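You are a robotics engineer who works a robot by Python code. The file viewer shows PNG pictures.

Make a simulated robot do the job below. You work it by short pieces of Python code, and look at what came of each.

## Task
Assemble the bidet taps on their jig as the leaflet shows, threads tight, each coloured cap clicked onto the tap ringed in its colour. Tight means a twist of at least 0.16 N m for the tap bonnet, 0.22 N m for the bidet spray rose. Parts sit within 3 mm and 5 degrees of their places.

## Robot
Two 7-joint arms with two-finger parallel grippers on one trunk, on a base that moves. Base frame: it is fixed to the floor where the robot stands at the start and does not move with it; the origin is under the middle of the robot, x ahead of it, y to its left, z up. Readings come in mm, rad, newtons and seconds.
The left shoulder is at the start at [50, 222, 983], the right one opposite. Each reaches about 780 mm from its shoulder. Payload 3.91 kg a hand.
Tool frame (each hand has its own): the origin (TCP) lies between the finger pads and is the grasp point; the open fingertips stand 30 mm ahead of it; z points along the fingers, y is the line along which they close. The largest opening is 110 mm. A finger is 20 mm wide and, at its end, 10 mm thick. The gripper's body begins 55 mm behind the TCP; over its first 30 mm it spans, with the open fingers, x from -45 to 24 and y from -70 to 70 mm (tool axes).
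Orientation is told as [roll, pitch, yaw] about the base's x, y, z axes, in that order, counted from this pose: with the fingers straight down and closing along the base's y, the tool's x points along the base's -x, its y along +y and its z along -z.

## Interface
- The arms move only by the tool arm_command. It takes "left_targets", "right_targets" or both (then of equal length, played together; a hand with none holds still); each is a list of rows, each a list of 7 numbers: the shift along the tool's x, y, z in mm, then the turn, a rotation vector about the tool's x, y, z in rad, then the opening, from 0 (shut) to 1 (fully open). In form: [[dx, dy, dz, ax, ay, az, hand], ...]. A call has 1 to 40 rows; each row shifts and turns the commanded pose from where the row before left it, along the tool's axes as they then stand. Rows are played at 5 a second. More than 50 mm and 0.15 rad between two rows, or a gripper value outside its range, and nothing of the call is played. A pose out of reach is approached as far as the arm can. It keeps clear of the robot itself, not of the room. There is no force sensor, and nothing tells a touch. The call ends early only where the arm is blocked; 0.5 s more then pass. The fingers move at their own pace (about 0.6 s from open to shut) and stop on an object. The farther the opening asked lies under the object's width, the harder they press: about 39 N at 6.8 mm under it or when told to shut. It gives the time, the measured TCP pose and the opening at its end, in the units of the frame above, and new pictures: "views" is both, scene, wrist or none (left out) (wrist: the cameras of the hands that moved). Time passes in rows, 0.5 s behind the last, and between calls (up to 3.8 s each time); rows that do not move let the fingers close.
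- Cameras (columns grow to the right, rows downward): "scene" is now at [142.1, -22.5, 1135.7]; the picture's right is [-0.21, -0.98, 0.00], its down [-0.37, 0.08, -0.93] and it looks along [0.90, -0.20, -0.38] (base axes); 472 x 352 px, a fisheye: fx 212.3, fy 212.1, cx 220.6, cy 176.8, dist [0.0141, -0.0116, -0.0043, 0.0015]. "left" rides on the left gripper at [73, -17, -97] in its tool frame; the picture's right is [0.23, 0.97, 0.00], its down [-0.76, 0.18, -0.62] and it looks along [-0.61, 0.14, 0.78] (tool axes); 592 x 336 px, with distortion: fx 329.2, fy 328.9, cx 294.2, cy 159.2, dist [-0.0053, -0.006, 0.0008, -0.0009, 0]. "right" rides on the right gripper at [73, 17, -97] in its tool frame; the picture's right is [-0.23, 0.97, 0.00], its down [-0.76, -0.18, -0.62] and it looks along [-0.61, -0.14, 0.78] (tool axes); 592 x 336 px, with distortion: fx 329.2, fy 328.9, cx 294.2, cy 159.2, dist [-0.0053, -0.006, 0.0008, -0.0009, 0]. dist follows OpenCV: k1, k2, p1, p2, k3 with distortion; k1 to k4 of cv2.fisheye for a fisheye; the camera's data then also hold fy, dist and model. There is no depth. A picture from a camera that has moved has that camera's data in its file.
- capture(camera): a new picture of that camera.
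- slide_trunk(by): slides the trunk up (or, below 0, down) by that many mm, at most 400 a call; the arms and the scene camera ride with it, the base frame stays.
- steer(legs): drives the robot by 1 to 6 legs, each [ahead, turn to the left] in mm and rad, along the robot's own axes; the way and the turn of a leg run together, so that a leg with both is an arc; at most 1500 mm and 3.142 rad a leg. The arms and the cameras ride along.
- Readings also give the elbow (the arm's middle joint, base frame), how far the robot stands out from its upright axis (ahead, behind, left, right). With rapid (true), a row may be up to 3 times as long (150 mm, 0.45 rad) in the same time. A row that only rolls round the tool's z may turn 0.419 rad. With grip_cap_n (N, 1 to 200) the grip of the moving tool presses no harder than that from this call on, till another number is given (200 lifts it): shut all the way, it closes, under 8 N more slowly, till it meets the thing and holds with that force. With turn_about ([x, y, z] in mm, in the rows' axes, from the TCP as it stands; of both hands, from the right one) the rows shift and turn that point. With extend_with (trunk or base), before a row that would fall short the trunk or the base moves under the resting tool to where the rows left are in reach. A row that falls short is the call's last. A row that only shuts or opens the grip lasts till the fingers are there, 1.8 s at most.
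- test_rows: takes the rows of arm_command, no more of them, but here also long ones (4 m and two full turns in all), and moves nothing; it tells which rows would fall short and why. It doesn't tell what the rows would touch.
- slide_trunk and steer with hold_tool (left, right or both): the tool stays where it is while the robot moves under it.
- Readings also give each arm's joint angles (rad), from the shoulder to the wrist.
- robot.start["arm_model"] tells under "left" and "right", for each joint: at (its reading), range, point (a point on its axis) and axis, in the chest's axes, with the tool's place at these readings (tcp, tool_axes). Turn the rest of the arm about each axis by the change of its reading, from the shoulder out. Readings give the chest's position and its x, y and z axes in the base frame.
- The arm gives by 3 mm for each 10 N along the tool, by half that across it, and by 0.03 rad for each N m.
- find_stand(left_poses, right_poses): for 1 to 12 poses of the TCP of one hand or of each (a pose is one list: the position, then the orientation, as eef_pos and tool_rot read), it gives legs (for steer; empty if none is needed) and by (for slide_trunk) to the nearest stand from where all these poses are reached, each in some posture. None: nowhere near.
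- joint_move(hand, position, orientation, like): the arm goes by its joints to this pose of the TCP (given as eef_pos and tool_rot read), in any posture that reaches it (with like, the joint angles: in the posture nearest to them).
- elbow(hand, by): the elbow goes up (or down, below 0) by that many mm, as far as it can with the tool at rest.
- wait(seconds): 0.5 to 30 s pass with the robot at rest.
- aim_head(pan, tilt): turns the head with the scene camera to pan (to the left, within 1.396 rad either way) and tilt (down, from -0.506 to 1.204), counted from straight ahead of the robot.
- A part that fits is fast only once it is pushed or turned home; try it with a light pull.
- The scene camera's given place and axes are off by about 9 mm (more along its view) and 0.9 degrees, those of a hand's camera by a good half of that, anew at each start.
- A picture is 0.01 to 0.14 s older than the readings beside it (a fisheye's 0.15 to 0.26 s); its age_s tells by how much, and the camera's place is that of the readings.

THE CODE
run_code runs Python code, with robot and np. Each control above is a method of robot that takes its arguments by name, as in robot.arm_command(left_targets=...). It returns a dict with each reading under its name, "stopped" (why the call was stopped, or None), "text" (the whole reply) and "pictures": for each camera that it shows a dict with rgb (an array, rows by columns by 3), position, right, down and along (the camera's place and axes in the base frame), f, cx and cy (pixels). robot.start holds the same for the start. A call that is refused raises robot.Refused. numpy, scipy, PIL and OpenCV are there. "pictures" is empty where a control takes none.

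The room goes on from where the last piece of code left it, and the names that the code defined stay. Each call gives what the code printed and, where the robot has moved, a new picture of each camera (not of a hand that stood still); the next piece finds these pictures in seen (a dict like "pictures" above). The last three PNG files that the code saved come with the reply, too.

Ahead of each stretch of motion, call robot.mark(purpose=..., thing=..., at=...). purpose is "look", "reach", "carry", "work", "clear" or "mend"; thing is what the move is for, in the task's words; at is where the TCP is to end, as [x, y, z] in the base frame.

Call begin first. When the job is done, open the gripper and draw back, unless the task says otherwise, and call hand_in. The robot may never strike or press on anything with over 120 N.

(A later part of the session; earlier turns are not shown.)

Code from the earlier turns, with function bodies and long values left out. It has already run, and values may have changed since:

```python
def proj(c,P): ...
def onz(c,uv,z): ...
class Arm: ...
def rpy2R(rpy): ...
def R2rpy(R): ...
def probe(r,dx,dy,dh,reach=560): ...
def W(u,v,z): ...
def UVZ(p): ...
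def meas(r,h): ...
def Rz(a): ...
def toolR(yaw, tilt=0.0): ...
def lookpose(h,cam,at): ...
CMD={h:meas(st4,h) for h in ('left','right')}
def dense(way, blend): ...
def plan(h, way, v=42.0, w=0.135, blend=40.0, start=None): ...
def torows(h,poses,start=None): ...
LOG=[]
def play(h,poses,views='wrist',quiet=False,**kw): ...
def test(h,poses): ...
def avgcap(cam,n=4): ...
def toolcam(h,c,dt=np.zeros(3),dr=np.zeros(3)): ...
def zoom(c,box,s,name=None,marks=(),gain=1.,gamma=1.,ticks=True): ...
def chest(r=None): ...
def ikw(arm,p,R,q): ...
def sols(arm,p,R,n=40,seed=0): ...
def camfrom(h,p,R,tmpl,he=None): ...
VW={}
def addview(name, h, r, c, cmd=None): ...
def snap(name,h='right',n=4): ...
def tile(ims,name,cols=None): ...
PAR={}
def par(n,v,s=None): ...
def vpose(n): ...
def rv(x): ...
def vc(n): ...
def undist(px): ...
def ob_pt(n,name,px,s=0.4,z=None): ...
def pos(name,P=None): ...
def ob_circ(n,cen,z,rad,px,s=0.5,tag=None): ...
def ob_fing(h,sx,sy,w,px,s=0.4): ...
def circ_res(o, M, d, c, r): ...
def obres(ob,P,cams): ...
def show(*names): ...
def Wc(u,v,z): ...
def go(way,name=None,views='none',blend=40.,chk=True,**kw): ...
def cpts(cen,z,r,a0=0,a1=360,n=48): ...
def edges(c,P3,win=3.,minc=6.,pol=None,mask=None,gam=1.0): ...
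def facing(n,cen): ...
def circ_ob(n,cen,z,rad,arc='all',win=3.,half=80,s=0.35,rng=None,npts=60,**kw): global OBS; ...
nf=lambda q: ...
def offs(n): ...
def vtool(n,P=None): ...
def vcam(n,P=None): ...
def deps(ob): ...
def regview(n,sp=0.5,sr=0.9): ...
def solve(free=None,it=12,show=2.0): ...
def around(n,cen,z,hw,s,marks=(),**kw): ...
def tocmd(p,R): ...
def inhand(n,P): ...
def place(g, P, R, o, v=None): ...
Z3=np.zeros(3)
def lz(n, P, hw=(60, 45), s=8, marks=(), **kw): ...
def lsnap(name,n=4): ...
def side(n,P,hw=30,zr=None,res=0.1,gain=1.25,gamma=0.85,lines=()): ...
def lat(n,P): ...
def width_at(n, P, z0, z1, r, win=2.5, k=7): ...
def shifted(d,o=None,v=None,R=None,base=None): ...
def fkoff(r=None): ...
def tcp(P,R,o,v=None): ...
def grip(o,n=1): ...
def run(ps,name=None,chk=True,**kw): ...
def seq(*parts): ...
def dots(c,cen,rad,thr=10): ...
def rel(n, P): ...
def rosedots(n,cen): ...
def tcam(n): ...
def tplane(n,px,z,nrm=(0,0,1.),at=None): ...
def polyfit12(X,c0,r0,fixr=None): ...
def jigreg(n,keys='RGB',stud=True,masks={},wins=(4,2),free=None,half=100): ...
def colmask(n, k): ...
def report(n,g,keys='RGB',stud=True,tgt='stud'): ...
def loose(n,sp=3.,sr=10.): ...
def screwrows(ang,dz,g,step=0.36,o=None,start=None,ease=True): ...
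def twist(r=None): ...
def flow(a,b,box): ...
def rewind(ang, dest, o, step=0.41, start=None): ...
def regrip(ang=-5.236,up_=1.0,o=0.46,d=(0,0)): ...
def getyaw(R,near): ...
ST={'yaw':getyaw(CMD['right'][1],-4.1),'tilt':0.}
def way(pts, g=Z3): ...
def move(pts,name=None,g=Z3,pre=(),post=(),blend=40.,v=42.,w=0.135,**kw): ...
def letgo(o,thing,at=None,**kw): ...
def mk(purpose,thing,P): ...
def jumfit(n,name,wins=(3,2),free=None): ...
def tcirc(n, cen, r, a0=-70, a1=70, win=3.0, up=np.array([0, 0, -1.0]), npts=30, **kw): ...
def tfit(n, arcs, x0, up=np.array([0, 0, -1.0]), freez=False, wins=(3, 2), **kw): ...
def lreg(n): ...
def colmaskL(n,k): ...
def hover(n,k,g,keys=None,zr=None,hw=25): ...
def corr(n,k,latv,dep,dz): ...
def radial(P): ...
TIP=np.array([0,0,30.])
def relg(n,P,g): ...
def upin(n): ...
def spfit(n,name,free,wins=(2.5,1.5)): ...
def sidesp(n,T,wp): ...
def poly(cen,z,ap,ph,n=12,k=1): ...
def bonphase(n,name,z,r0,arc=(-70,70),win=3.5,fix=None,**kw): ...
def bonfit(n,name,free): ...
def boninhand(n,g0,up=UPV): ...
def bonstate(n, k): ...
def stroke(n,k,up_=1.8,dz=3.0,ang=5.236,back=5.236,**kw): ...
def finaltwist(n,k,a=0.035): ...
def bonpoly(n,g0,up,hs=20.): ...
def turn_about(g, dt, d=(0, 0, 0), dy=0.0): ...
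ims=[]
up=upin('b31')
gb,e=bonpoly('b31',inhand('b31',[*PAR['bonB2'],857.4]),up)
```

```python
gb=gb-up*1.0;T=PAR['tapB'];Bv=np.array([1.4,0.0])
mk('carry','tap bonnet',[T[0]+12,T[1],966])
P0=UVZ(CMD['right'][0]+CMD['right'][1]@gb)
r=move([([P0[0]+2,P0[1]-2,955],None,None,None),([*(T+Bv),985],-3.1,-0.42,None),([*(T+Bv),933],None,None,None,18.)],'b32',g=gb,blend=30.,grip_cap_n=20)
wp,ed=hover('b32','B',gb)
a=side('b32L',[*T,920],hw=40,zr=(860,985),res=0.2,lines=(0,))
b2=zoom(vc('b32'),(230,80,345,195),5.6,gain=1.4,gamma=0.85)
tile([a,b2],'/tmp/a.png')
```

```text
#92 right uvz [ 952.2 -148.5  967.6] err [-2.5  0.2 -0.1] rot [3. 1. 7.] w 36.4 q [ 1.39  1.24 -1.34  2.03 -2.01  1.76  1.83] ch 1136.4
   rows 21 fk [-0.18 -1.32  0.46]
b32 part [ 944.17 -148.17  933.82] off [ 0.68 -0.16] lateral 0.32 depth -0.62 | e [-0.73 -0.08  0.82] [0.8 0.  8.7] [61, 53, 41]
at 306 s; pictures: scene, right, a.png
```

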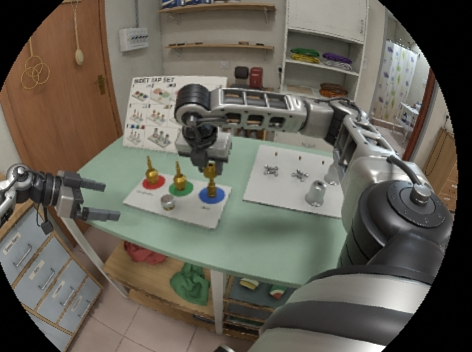

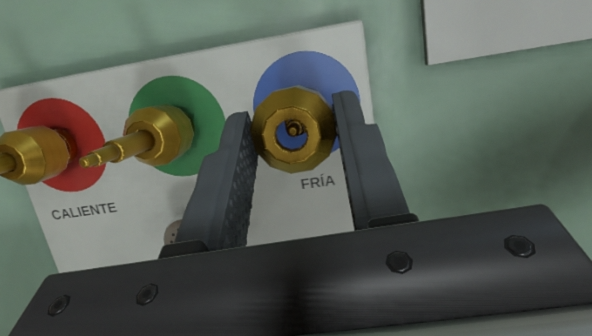

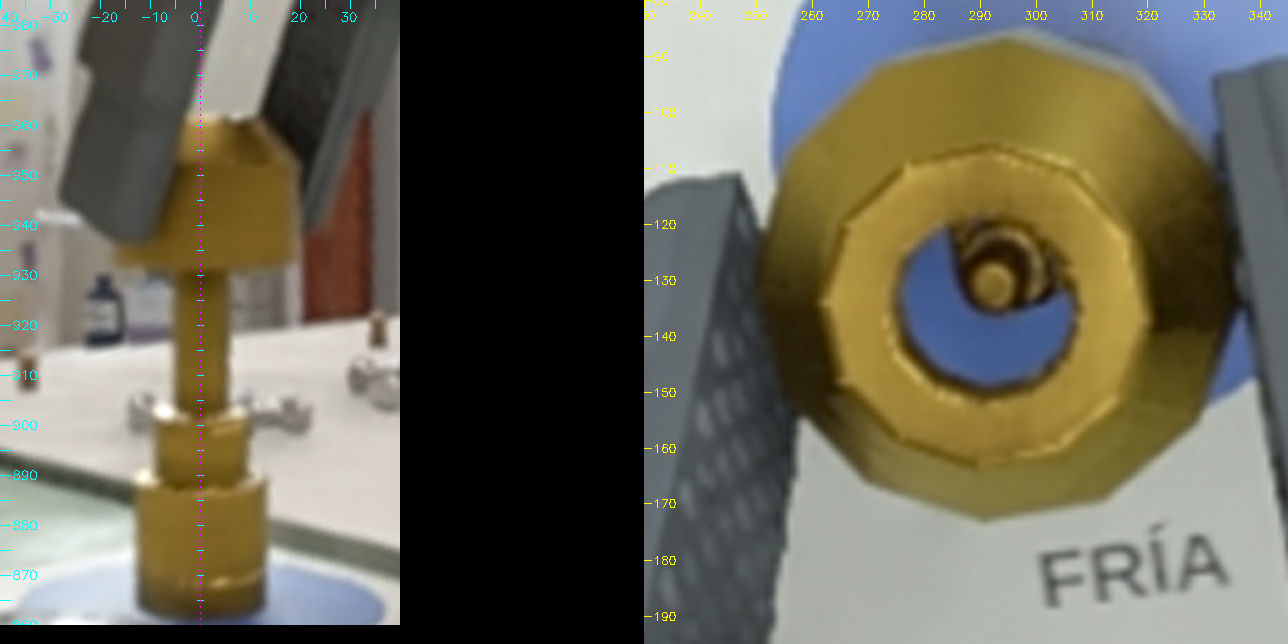

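```python
def bp(n,px,z): return UVZ(onz(vc(n),np.array(px,float),z))
HP=(290.7,135.2)
h=bp('b32',HP,wp[2]+28.5);s=bp('b32',(292.3,131.2),959.5);print(h,s,wp)
d=s[:2]-h[:2]
mk('carry','tap bonnet',[T[0]+11,T[1],953])
r=move([(('d',[d[0],d[1],-4.]),None,None,None,5.),(('d',[0,0,-11.]),None,None,None,6.)],'b33',blend=2.,grip_cap_n=20)
wp,ed=hover('b33','B',gb)
a=side('b33L',[*T,920],hw=40,zr=(860,985),res=0.2,lines=(0,))
b2=zoom(vc('b33'),(260,104,322,166),10,gain=1.5,gamma=0.8)
tile([a,b2],'/tmp/a.png')
```

```text
[ 944.336 -148.118  962.317] [ 943.298 -147.57   959.5  ] [ 944.166 -148.168  933.817]
#93 right uvz [ 952.6 -148.6  953.8] err [-1.  -0.4  1.1] rot [3. 1. 7.] w 36.4 q [ 1.35  1.25 -1.35  2.03 -2.03  1.73  1.84] ch 1136.4
   rows 3 fk [-0.43 -1.37  0.49]
b33 part [ 943.74 -148.32  920.24] off [ 0.25 -0.31] lateral -0.07 depth -0.39 | e [-0.1  -0.75  2.24] [1.  0.  8.6] [58, 55, 43]
at 307 s; pictures: scene, right, a.png
```

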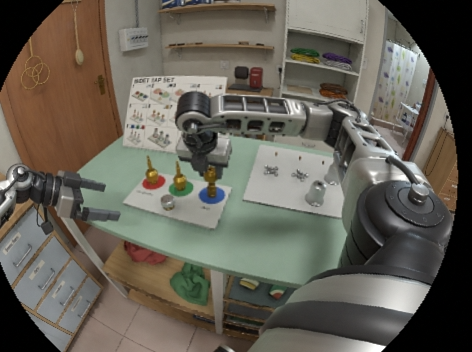

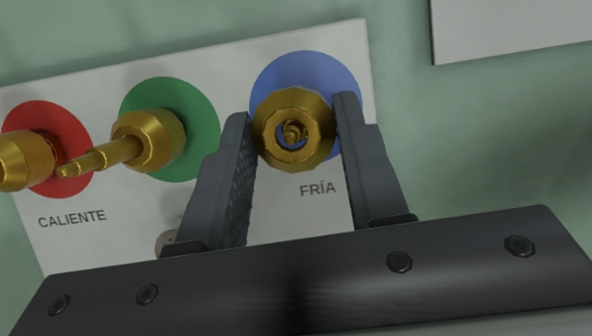

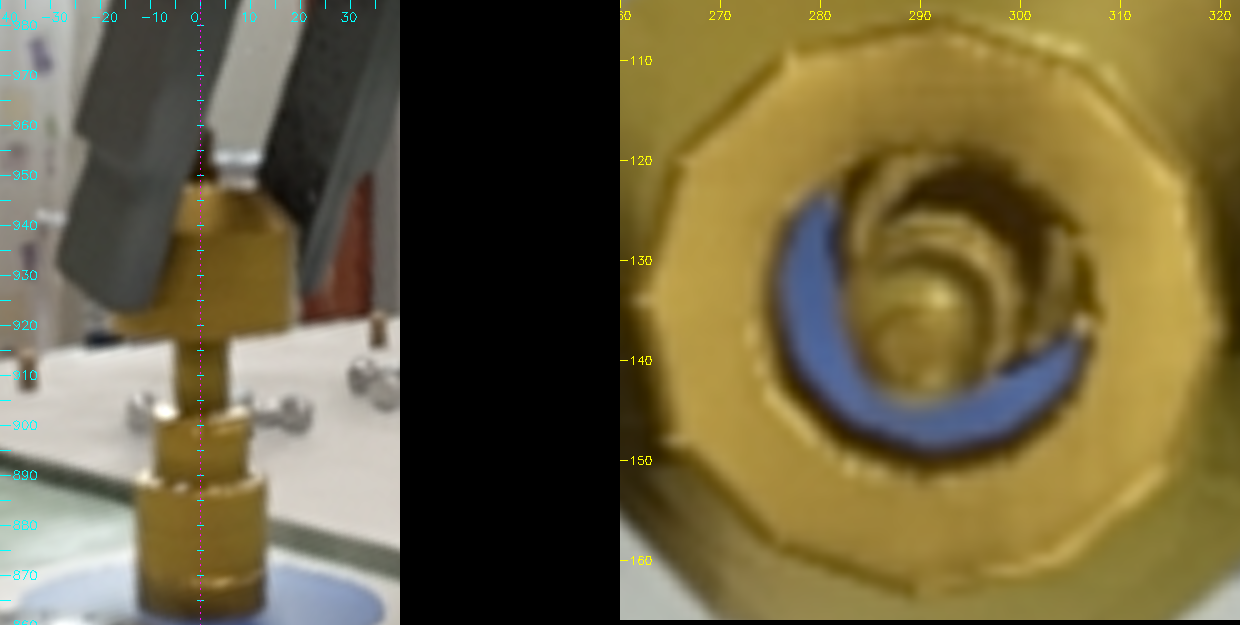

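```python
h=bp('b33',(291,135.2),wp[2]+28.5);s=(bp('b33',(291.2,134.3),952.3)+bp('b33',(294.7,129),938.))/2;print(h,s)
d=s[:2]-h[:2]
r=move([(('d',[d[0],d[1],-1.]),None,None,None,2.),(('d',[0,0,-7.]),None,None,None,2.5)],'b34',blend=0.1,grip_cap_n=20)
wp,ed=hover('b34','B',gb)
a=side('b34L',[*T,920],hw=40,zr=(860,985),res=0.2,lines=(0,))
b2=zoom(vc('b34'),(260,104,322,166),10,gain=1.5,gamma=0.8)
tile([a,b2],'/tmp/a.png')
```

```text
[ 943.931 -148.144  948.74 ] [ 943.175 -147.537  945.15 ]
#94 right uvz [ 951.1 -148.1  945.2] err [-1.8 -0.6  0.5] rot [1. 1. 7.] w 36.4 q [ 1.34  1.25 -1.36  2.03 -2.05  1.71  1.84] ch 1136.4
   rows 4 fk [-0.37 -0.96  0.33]
b34 part [ 942.57 -147.08  911.26] off [-0.92  0.93] lateral 0.11 depth 1.30 | e [-0.51 -0.16  1.26] [-0.5 -0.   8.2] [50, 60, 47]
at 308 s; pictures: scene, right, a.png
```

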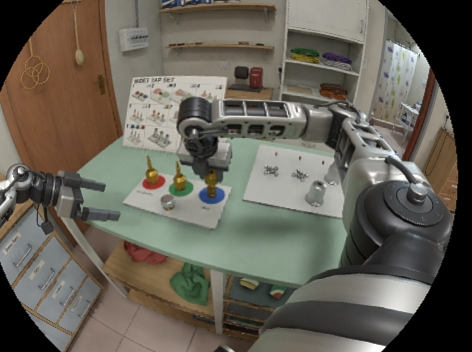

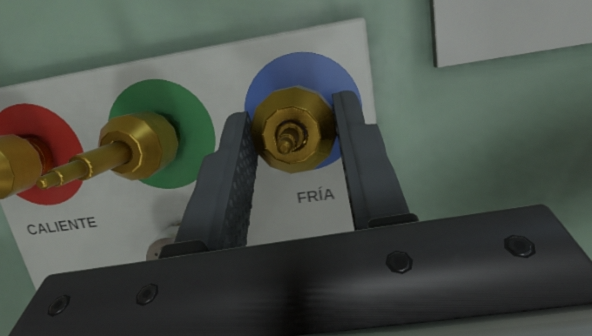

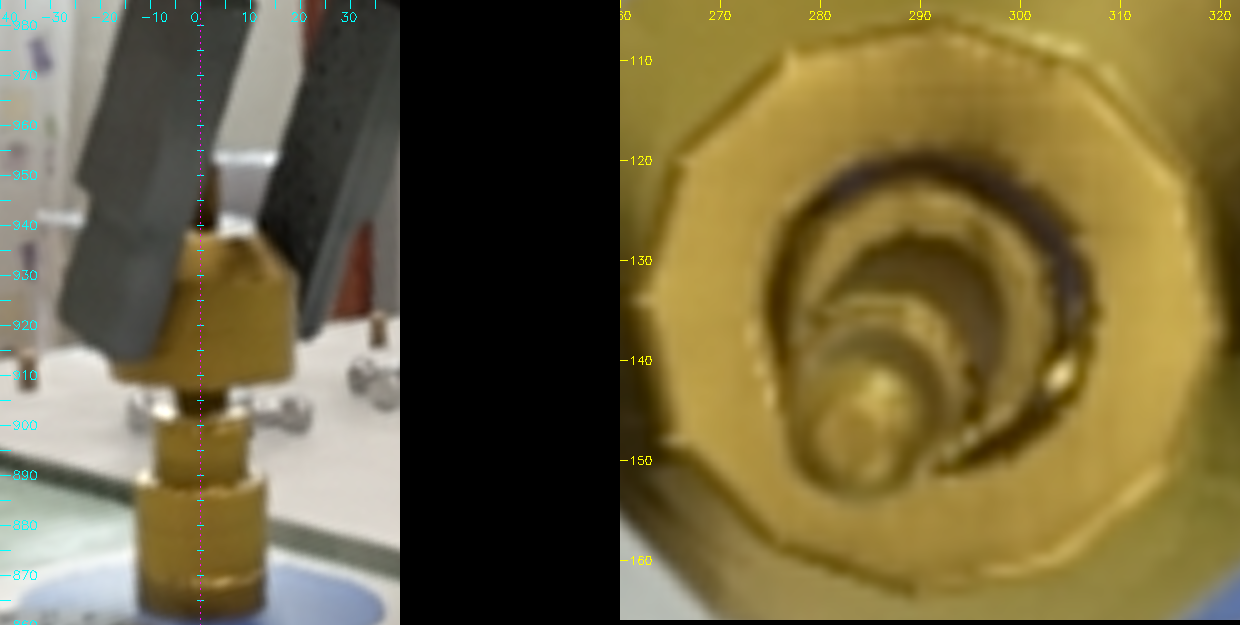

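```python
mk('carry','tap bonnet',[952,-148,928])
r=move([(('d',[0.3,-0.2,-17.]),None,None,None,9.)],None,grip_cap_n=20)
if fkoff()[2]<3.5:
    mk('reach','tap bonnet',[T[0],T[1],919.3])
    Bv=np.array([1.3,0.3])
    ps=seq(0.45,dict(way=way([([*(T+Bv),890.5],-3.1+0.5236,0.,0.45)],TIP),blend=10.,v=20.,w=0.14))
    y1=-3.1+8*0.5236
    dest=place(TIP,[*(T+Bv*0.6),889.3],toolR(y1,0.),0.45)[0]
    ps+=rewind(-7*0.5236,dest,0.45,start=ps[-1])
    r=run(ps,'b35');ST['yaw'],ST['tilt']=y1,0.;print(len(ps),fkoff())
    wp,ed=hover('b35','B',TIP);ST['zb']=884.3;ph=bonstate('b35','B')
    a=side('b35L',[*T,920],hw=45,zr=(860,985),res=0.2,lines=(0,))
    b2=zoom(vc('b35'),(200,40,400,240),3.1,gain=1.4,gamma=0.85)
    tile([a,b2],'/tmp/a.png')
```

```text
#95 right uvz [ 952.2 -147.6  928.3] err [-1.   0.2  0.6] rot [1. 1. 7.] w 36.4 q [ 1.3   1.25 -1.38  2.02 -2.08  1.67  1.86] ch 1136.4
   rows 3 fk [-0.28 -1.12  0.29]
#96 right uvz [ 942.8 -150.3  920.2] err [-2.  -1.8  1.4] rot [ 4. -1.  2.] w 49.5 q [ 1.32  1.27 -1.35  1.74 -1.66  1.56 -2.62] ch 1139.1
19 [-2.58 -0.83  1.82]
b35 part [ 943.2  -148.43  890.9 ] off [-0.29 -0.42] lateral -0.51 depth -0.05 | e [-1.01 -0.64  1.6 ] [2.6 0.3 5.9] [55, 56]
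  foot z [873.7 873.8 873.7 873.5 872.5 872.5 872.5 872.6] flats in hand 0.016 (0.16) [ 0.16 -0.58]
at 313 s; pictures: scene, right, a.png
```

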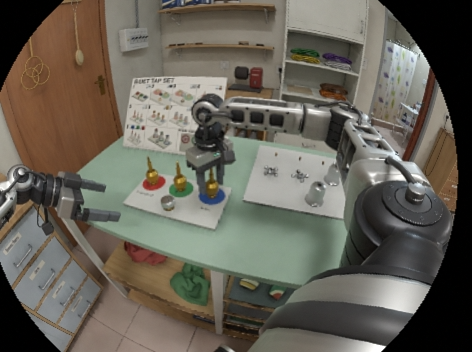

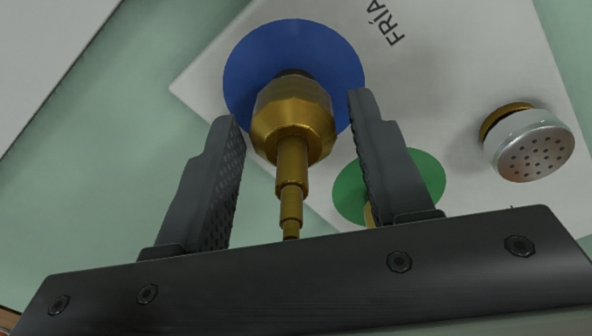

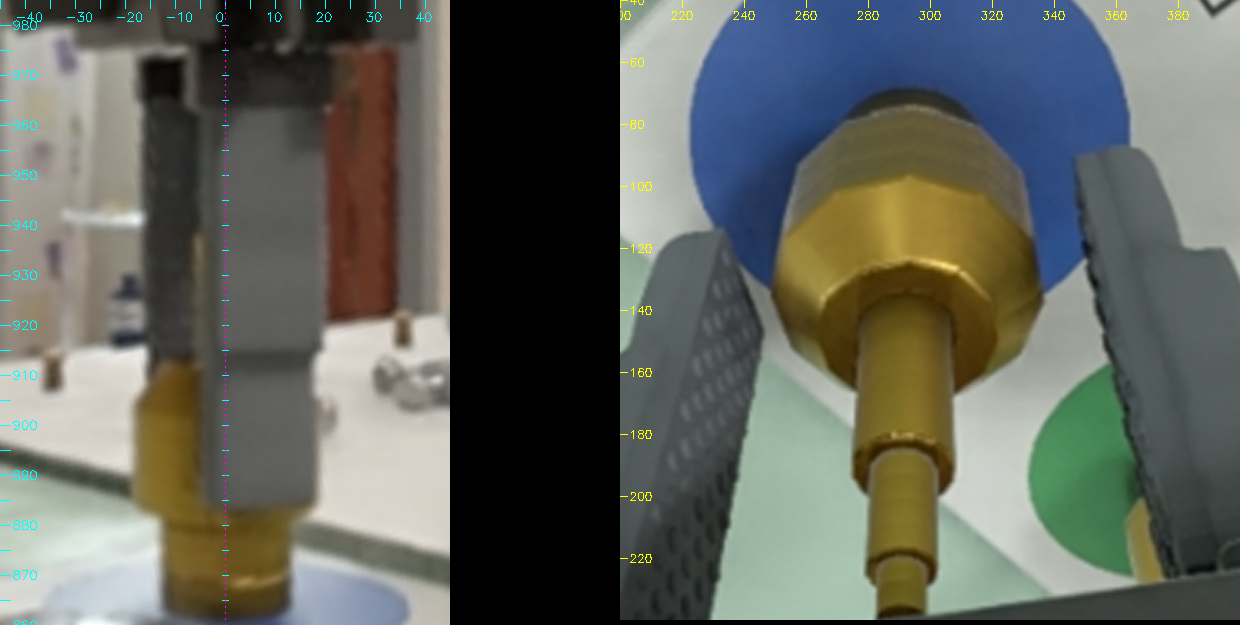

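```python
mk('work','tap bonnet',[T[0],T[1],915])
p,R=CMD['right']
ps=[(p,R,0.0)];ps+=screwrows(5.4,3.3,Z3,0.4,start=ps[-1])
r=run(ps,'b36',grip_cap_n=15);ST['yaw']-=5.4;print(fkoff(),twist())
wp,ed=hover('b36','B',TIP);ST['zb']=883;ph=bonstate('b36','B');last='b36'
if abs(ph)<0.08:
    wp=stroke('b37','B',up_=1.6,dz=2.6,grip_cap_n=15);ST['zb']=881.5;ph=bonstate('b37','B');last='b37'
    if abs(ph)<0.08:
        wp=stroke('b38','B',up_=1.4,dz=2.6,grip_cap_n=15);ST['zb']=880.3;ph=bonstate('b38','B');last='b38'
a=side(last+'L',[*T,920],hw=45,zr=(860,985),res=0.2,lines=(0,))
b2=zoom(vc(last),(200,40,400,240),3.1,gain=1.4,gamma=0.85)
tile([a,b2],'/tmp/a.png')
```

```text
#97 right uvz [ 943.6 -148.7  918.8] err [-1.1 -0.1  3.3] rot [-2. -1.  8.] w 36.5 q [ 1.27  1.26 -1.3   1.74 -1.66  1.56  2.79] ch 1139.9
[-0.83 -0.06  3.53] [ 0.5 -1.5  9.1]
  res g b36 None  4.05 [0.2 0.1 0.4]
  res g b36 None  3.97 [0.1 0.  0.5]
b36 part [ 943.8  -148.59  889.27] off [ 0.31 -0.58] lateral -0.24 depth -0.61 | e [-0.53 -0.78  3.27] [-1.8 -0.2 -1.8] [24, 51]
  foot z [873.7 882.8 882.7 882.5 872.5 872.5 872.5 872.6] flats in hand 0.000 (0.15) [ 0.28 -0.25]
#98 right uvz [ 942.  -148.2  917.7] err [-2.7  0.3  3.2] rot [ 2. -2.  6.] w 36.5 q [ 1.26  1.26 -1.3   1.74 -1.67  1.56  2.78] ch 1139.6
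  fk [-0.27  0.62  2.57] [2.1 0.1 4.5]
  res g b37 None  4.5 [1.5 0.  0.3]
  res g b37 None  4.53 [1.5 0.  0.3]
b37 part [ 943.44 -147.77  888.02] off [-0.05  0.23] lateral 0.15 depth 0.19 | e [-0.82  0.08  3.02] [ 0.7 -0.8 -5.4] [23, 50]
  foot z [874.  881.8 881.7 881.5 872.5 882.  872.5 872.8] flats in hand 0.012 (0.18) [-0.66 -0.27]
#99 right uvz [ 943.9 -146.9  917. ] err [-0.9  1.6  3.7] rot [4. 0. 9.] w 36.5 q [ 1.22  1.26 -1.26  1.74 -1.68  1.56  2.79] ch 1142.3
  fk [-1.85  1.63  2.56] [1.9 0.4 8.8]
  res g b38 None  2.41 [-0.6 -0.3 -0.4]
  res g b38 None  2.43 [-0.6 -0.3 -0.4]
b38 part [ 943.33 -147.34  886.63] off [-0.16  0.67] lateral 0.41 depth 0.56 | e [-0.88  0.5   2.83] [2.1 0.6 3.8] [22, 50]
  foot z [874.6 880.4 880.3 880.2 881.  880.6 881.1 872.5] flats in hand 0.020 (0.11) [-1.15 -0.34]
at 334 s; pictures: scene, right, a.png
```

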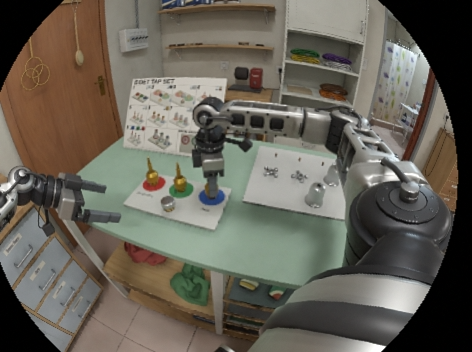

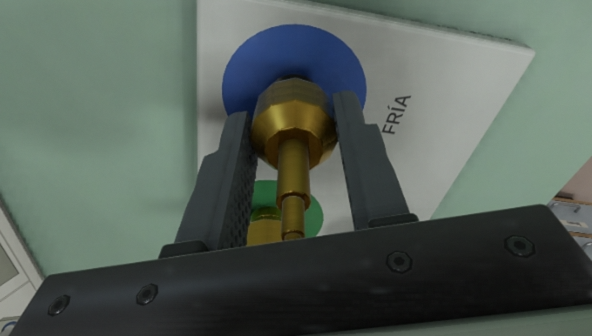

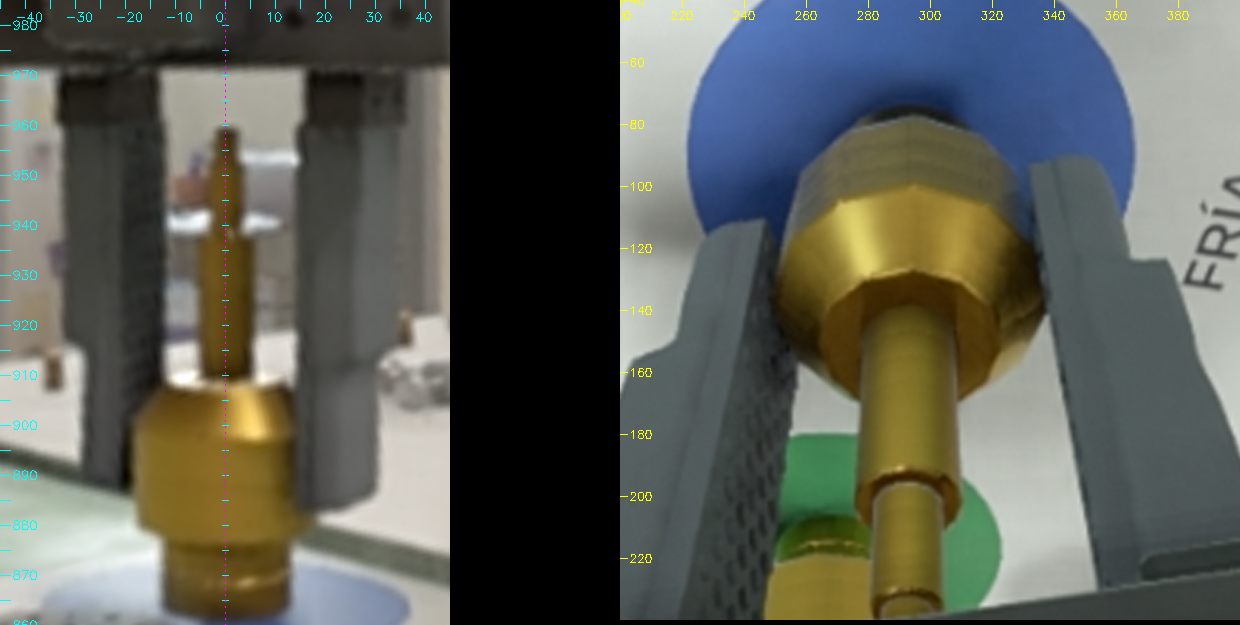

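```python
mk('work','tap bonnet',[T[0],T[1],914])
wp=stroke('b39','B',up_=1.6,dz=1.8,ang=3.15,back=3.665,grip_cap_n=15);ST['zb']=879.7;ph=bonstate('b39','B');print(ST)
a=side('b39L',[*T,920],hw=45,zr=(860,985),res=0.2,lines=(0,))
b2=zoom(vc('b39'),(200,40,400,240),3.1,gain=1.4,gamma=0.85)
tile([a,b2],'/tmp/a.png')
```

```text
#100 right uvz [ 944.2 -149.   915.1] err [-0.6 -0.5  2. ] rot [ 1.  5. -0.] w 37.6 q [ 1.21  1.26 -1.25  1.74 -1.69  1.57  2.27] ch 1142.1
  fk [-1.26  0.35  2.33] [ 2.6  5.6 -0.1]
b39 part [ 944.58 -148.81  885.83] off [ 1.09 -0.8 ] lateral 0.10 depth -1.35 | e [ 0.37 -1.06  2.23] [-0.6  3.1  2.9] [32, 44, 52]
  foot z [873.6 879.4 879.3 880.1 880.  879.6 880.  872.5] flats in hand -0.151 (0.12) [ 1.29 -0.26]
{'yaw': -3.796200000000001, 'tilt': 0.0, 'next': (-2.5764, 0.0), 'zb': 879.7}
at 341 s; pictures: scene, right, a.png
```

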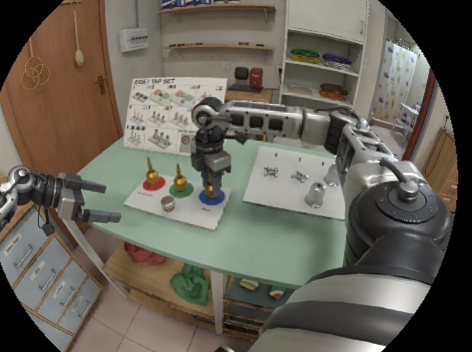

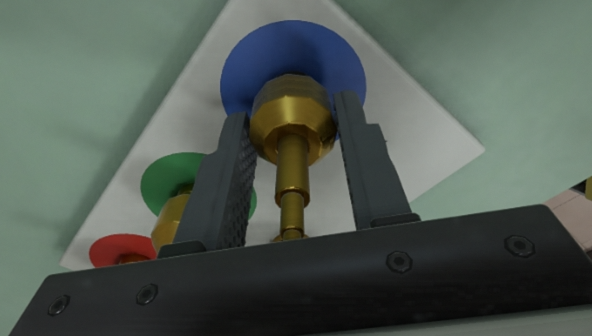

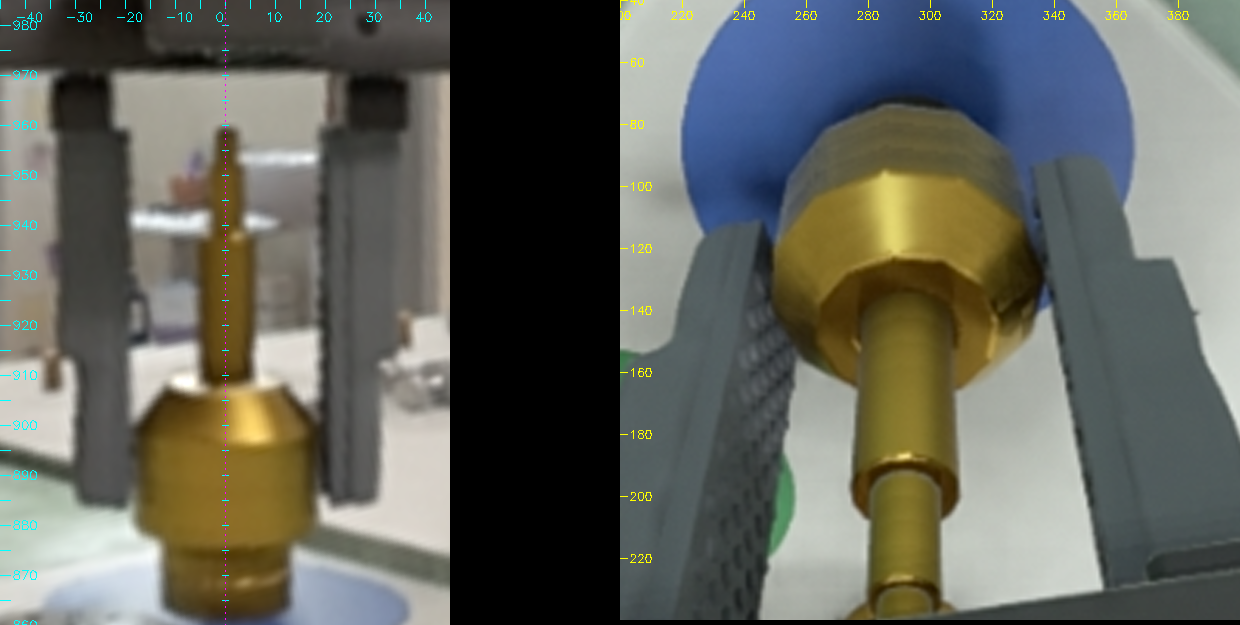

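```python
ph=finaltwist('b40','B');print(ST)
# views of the shrouds from earlier pictures
ims=[]
for n in VW:
    if n.endswith('L'): continue
    for nm,P in (('shr3',PAR['shr3'][:2]),('shr2',PAR['shr2'][:2]),('shr1',(798,346))):
        try:
            c=vc(n);X=W(*P,886);q=proj(c,X);dist=np.linalg.norm(c['position']-X)
            if 50<q[0]<540 and 45<q[1]<215 and dist<420 and (X-c['position'])@c['along']>0: print(n,nm,q.round(),dist.round());ims.append(around(n,P,886,70*250/dist,320/(140*250/dist),gain=1.1))
        except Exception as e: pass
tile(ims[:12],'/tmp/a.png',4)
```

```text
#101 right uvz [ 943.6 -148.8  915.1] err [-1.1 -0.2  2. ] rot [  3.   1. -11.] w 37.6 q [ 1.2   1.26 -1.24  1.74 -1.68  1.57  2.28] ch 1142.2
  twist before [ 2.6  5.6 -0.1] after [  1.8   0.  -13.7]
  res g b40 None  3.1 [ 0.9 -0.3  0.4]
  res g b40 None  3.51 [ 0.9 -0.3  0.6]
b40 part [ 944.55 -148.74  885.71] off [ 1.06 -0.73] lateral 0.13 depth -1.28 | e [ 0.3  -0.91  2.11] [  0.8   0.5 -19.4] [31, 46, 52]
  foot z [873.5 879.3 879.4 880.1 880.  879.5 880.  872.5] flats in hand -0.163 (0.14) [ 1.11 -0.22]
{'yaw': -3.8312000000000013, 'tilt': 0.0, 'next': (-2.5764, 0.0), 'zb': 879.7}
w1 shr3 [99. 70.] 280.0
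w1 shr2 [ 81. 193.] 371.0
r1 shr2 [512. 205.] 243.0
j1 shr3 [135. 126.] 188.0
j2 shr3 [119. 159.] 171.0
j6 shr2 [215. 211.] 223.0
b19 shr3 [254. 177.] 408.0
at 342 s; pictures: scene, a.png
```

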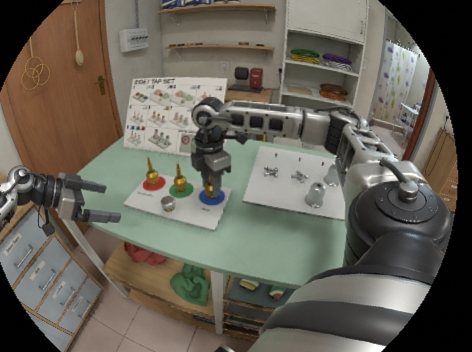

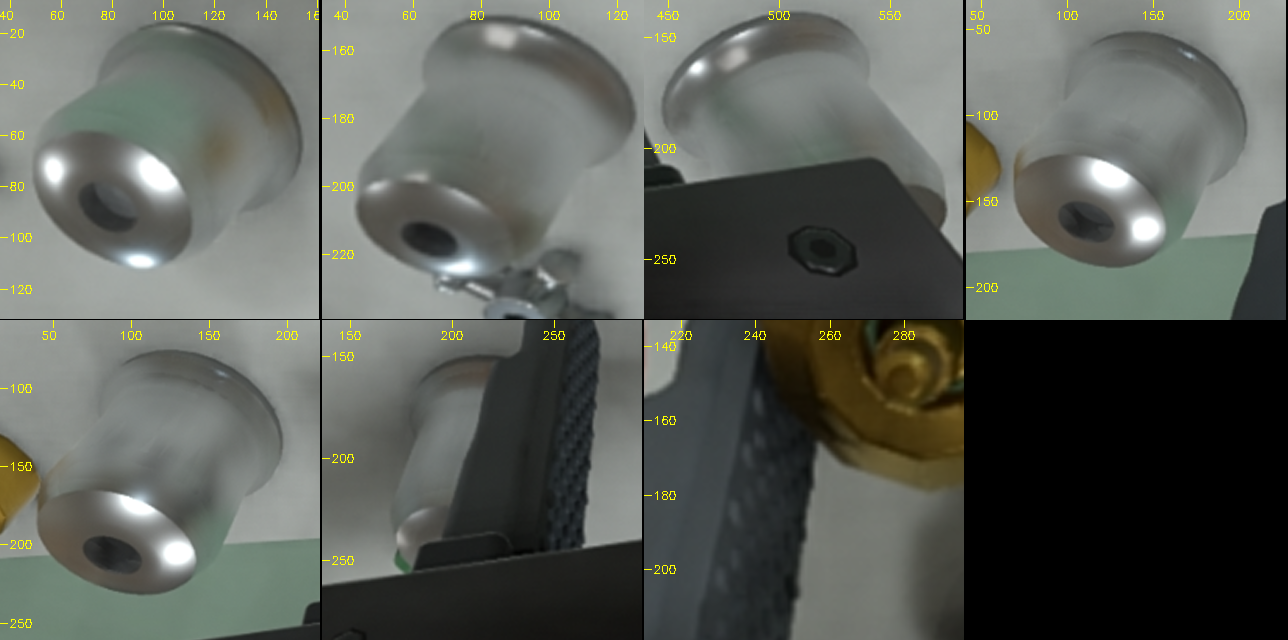

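```python
GS=np.array([0,0,20.]);S=PAR['shr3'][:2]
letgo(0.5,'tap bonnet',at=W(T[0],T[1],1010))
mk('reach','shroud',[S[0]+8,S[1],958])
r=move([([T[0]+1,T[1],985],None,None,0.5),([S[0]+15,S[1]-30,985],-3.2,-0.36,0.58),([S[0]+1,S[1],938],-3.1,-0.42,0.6)],'h1',g=GS,blend=25.)
regview('h1',1.5,3.)
zoom(vc('h1'),(0,0,592,336),2,'/tmp/a.png',marks=[proj(vc('h1'),cpts(S,914.7,6.5)),proj(vc('h1'),cpts(S,858,27))],gain=1.1)
```

```text
#103 right uvz [884.3 140.5 957. ] err [-0.5  0.4  0.9] rot [2. 4. 5.] w 65.6 q [ 1.43  2.33 -1.55  2.26 -1.93  1.24  1.13] ch 1139.8
   rows 12 fk [0.79 1.34 1.84]
at 346 s; pictures: scene, right, a.png
```

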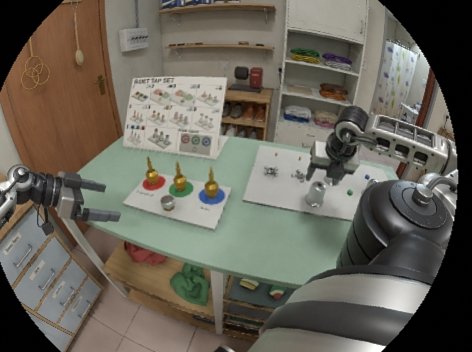

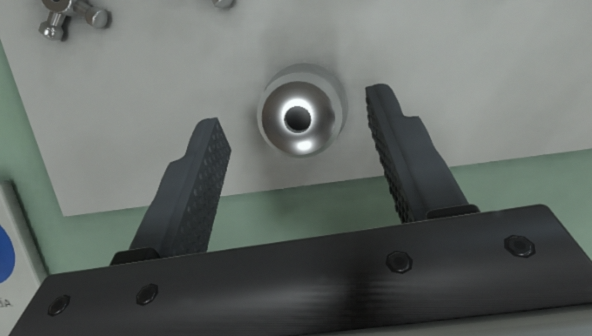

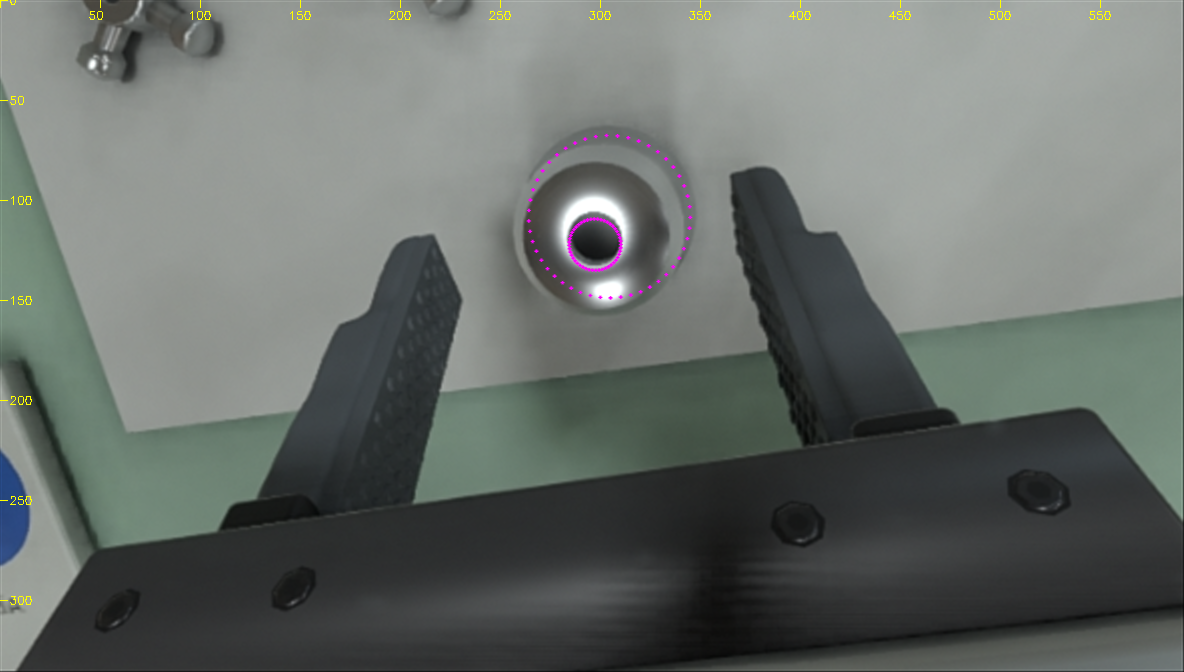

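```python
par('s3',S);par('zsh',[914.7]);par('rsh',[6.6]);par('zs2',[912.]);par('rs2',[17.5]);par('zs0',[858.5]);par('rs0',[28.])
PAR['s3'][:]=bp('h1',(298,119),914.7)[:2];print(PAR['s3'])
for win in (3,2):
    es={}
    for n in ('h1','j1','j2','w1'):
        es[n]=[circ_ob(n,'s3','zsh','rsh','all',win),circ_ob(n,'s3','zs2','rs2','all',win+1),circ_ob(n,'s3','zs0','rs0','near',win+1,half=70)]
    solve(['s3','zsh','rsh','zs2','rs2','zs0','rs0','e_h1'])
show('s3','zsh','rsh','zs2','rs2','zs0','rs0','e_h1')
ims=[]
for n in es:
    c=vc(n);mk_=[(proj(c,cpts(PAR['s3'],PAR[z][0],PAR[r][0])),(255,0,255)) for z,r in (('zsh','rsh'),('zs2','rs2'),('zs0','rs0'))]+[(proj(c,cpts(PAR['s3'],z,r)),(0,255,255)) for z,r in ((905,21.5),(866,23))]
    dist=np.linalg.norm(c['position']-W(*PAR['s3'],886));ims.append(around(n,PAR['s3'],886,75*200/dist,600/(150*200/dist),marks=mk_,gain=1.2))
tile(ims,'/tmp/a.png',2)
```

```text
[873.155 141.004]
  res c j1 s3 rsh 0.61 [-0.3 -0.5 -0.6]
  res c j1 s3 rs2 0.61 [7.5 5.9 4.3]
  res c j2 s3 rsh 0.67 [-0.5 -0.2 -0.1]
  res c j2 s3 rs2 0.67 [8.1 6.8 7.6]
  res c w1 s3 rs0 0.69 [-0.4 -0.5 -0.5]
  res c j1 s3 rsh 0.76 [0.5 0.3 0.1]
  res c j1 s3 rs2 0.77 [0.2 0.5 0.5]
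  res c j2 s3 rsh 0.68 [-0.5 -0.7 -0.8]
s3 [874.91 140.33] +- [0.04 0.04]
zsh [914.95] +- [0.07]
rsh [6.82] +- [0.04]
zs2 [912.01] +- [0.06]
rs2 [18.87] +- [0.04]
zs0 [857.65] +- [0.21]
rs0 [29.03] +- [0.08]
e_h1 [ 1.56 -0.49  1.46  0.02  2.58  5.05] +- [0.1  0.12 0.48 1.2  1.19 1.33]
at 346 s; pictures: a.png
```

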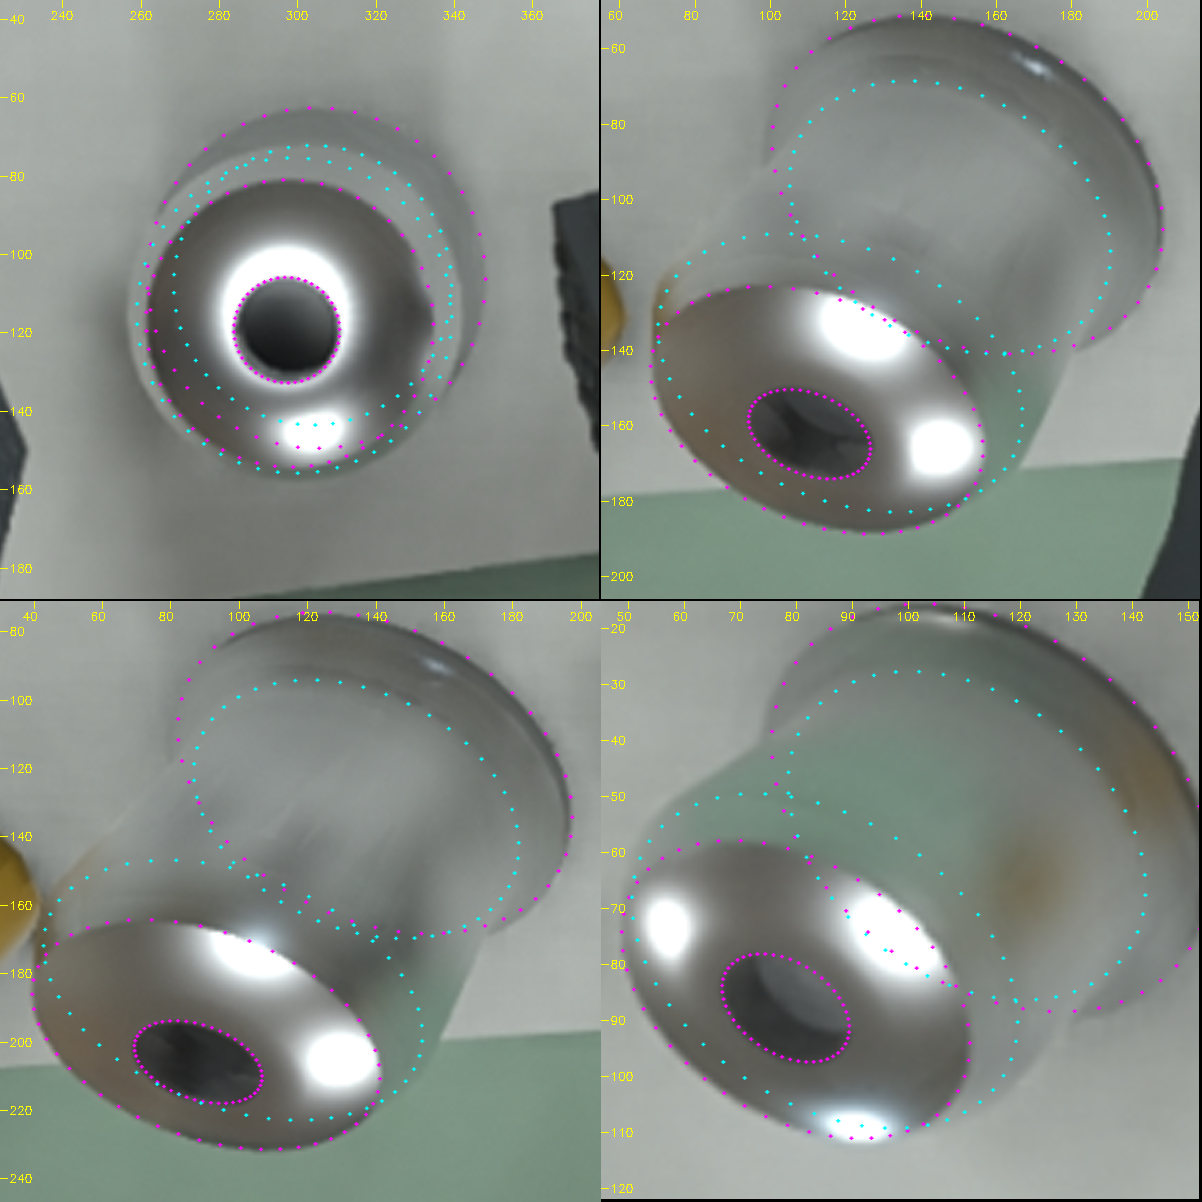

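```python
d=relg('h1',[*PAR['s3'],894.],GS);print(d)
mk('reach','shroud',[883,140,912])
r=move([(('d',d),None,None,0.55,25.)],'h2',post=(0.0,),grip_cap_n=20)
regview('h2',1.5,3.);up=upin('h2')
g0=inhand('h2',[*PAR['s3'],857.4]);print(g0)
gs,res,es=tfit('h2',[(57.55,6.82,0,350),(54.6,18.87,0,350)],g0,up,freez=True);print(gs,res)
zoom(vc('h2'),(180,30,420,270),4,'/tmp/a.png',marks=es,gain=1.2)
```

```text
[ -2.37   -0.049 -45.484]
#104 right uvz [883.6 141.3 913.2] err [1.1 1.3 2.5] rot [2. 4. 5.] w 46.5 q [ 1.45  2.28 -1.74  2.23 -2.07  1.13  1.2 ] ch 1141.6
   rows 4 fk [0.62 0.8  2.23]
[-15.813   0.004  51.399]
[-13.656   0.278  50.826] 0.147
at 348 s; pictures: scene, right, a.png
```

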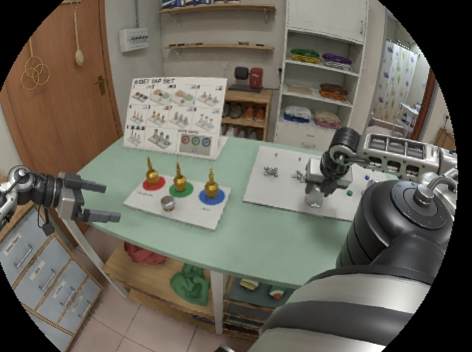

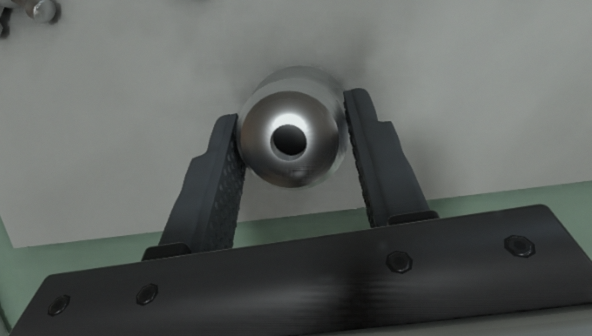

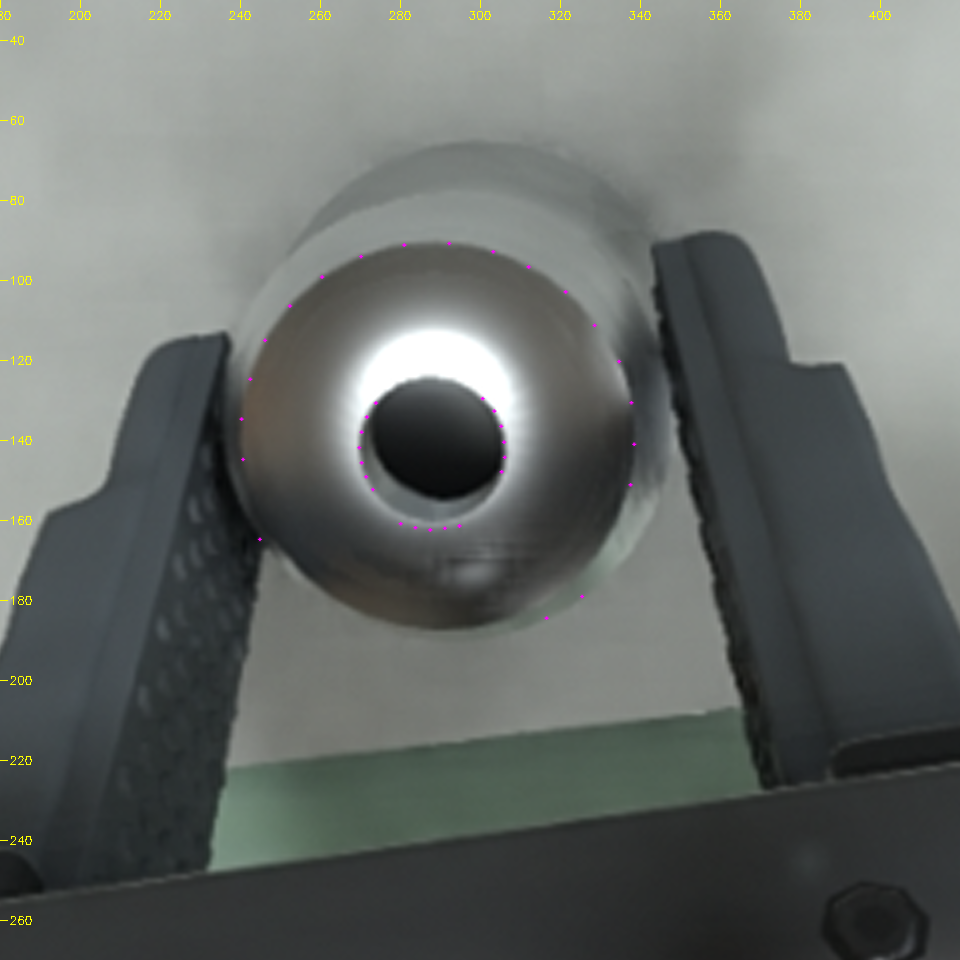

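```python
def shrfit(n,g0,up):
    g=np.array(g0,float)
    for i in range(2): g,res,es=tfit(n,[(54.6,18.87,0,350)],g,up,freez=True,wins=(4,2.5),pol=(0.33,0.33,0.33))
    return g,res,es
gs,res,es=shrfit('h2',inhand('h2',[873.5,140.3,855.4]),up);print(gs,res,len(es[0]), gs@up)
print(inhand('h2',[874.9,140.3,855.2])@up)
zoom(vc('h2'),(180,30,420,270),4,'/tmp/a.png',marks=es,gain=1.2)
```

```text
[-14.864  -0.057  53.562] 0.035 27 -54.967598018525194
-55.57990715679479
at 348 s; pictures: a.png
```

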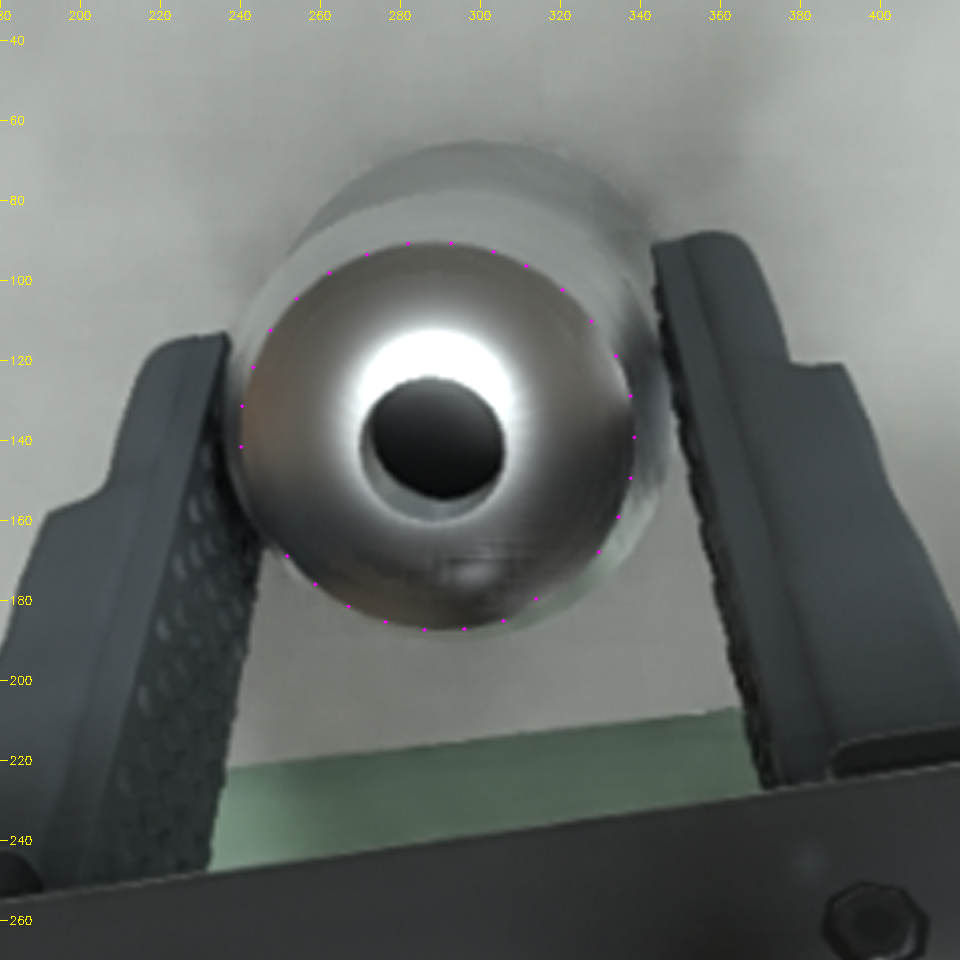

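```python
T=PAR['tapR'];Bv=np.array([1.2,0.2])
mk('carry','shroud',[T[0]+8,T[1],963])
P0=UVZ(CMD['right'][0]+CMD['right'][1]@gs)
r=move([([P0[0]+1,P0[1]-3,935],None,None,None),([915,-90,990],None,None,None),([*(T+Bv),990],-3.1,-0.42,None),([*(T+Bv),908],None,None,None,22.)],'h3',g=gs,blend=22.,grip_cap_n=20)
wp,ed=hover('h3','R',gs)
a=side('h3L',[*T,920],hw=45,zr=(860,985),res=0.2,lines=(0,))
b2=zoom(vc('h3'),(235,85,345,195),5.6,gain=1.4,gamma=0.8)
tile([a,b2],'/tmp/a.png')
```

```text
#105 right uvz [ 950.6 -337.5  961.9] err [-1.8  0.2 -0.4] rot [-3.  3.  6.] w 46.0 q [ 1.51  0.61 -1.48  1.2  -2.05  1.65  1.67] ch 1141.4
   rows 19 fk [-3.13  1.21  0.96]
h3 part [ 942.26 -337.58  908.21] off [-0.61  0.02] lateral -0.11 depth 0.60 | e [-1.73 -0.26  0.2 ] [-3.8  1.4  8.6] [27, 75, 31]
at 352 s; pictures: scene, right, a.png
```

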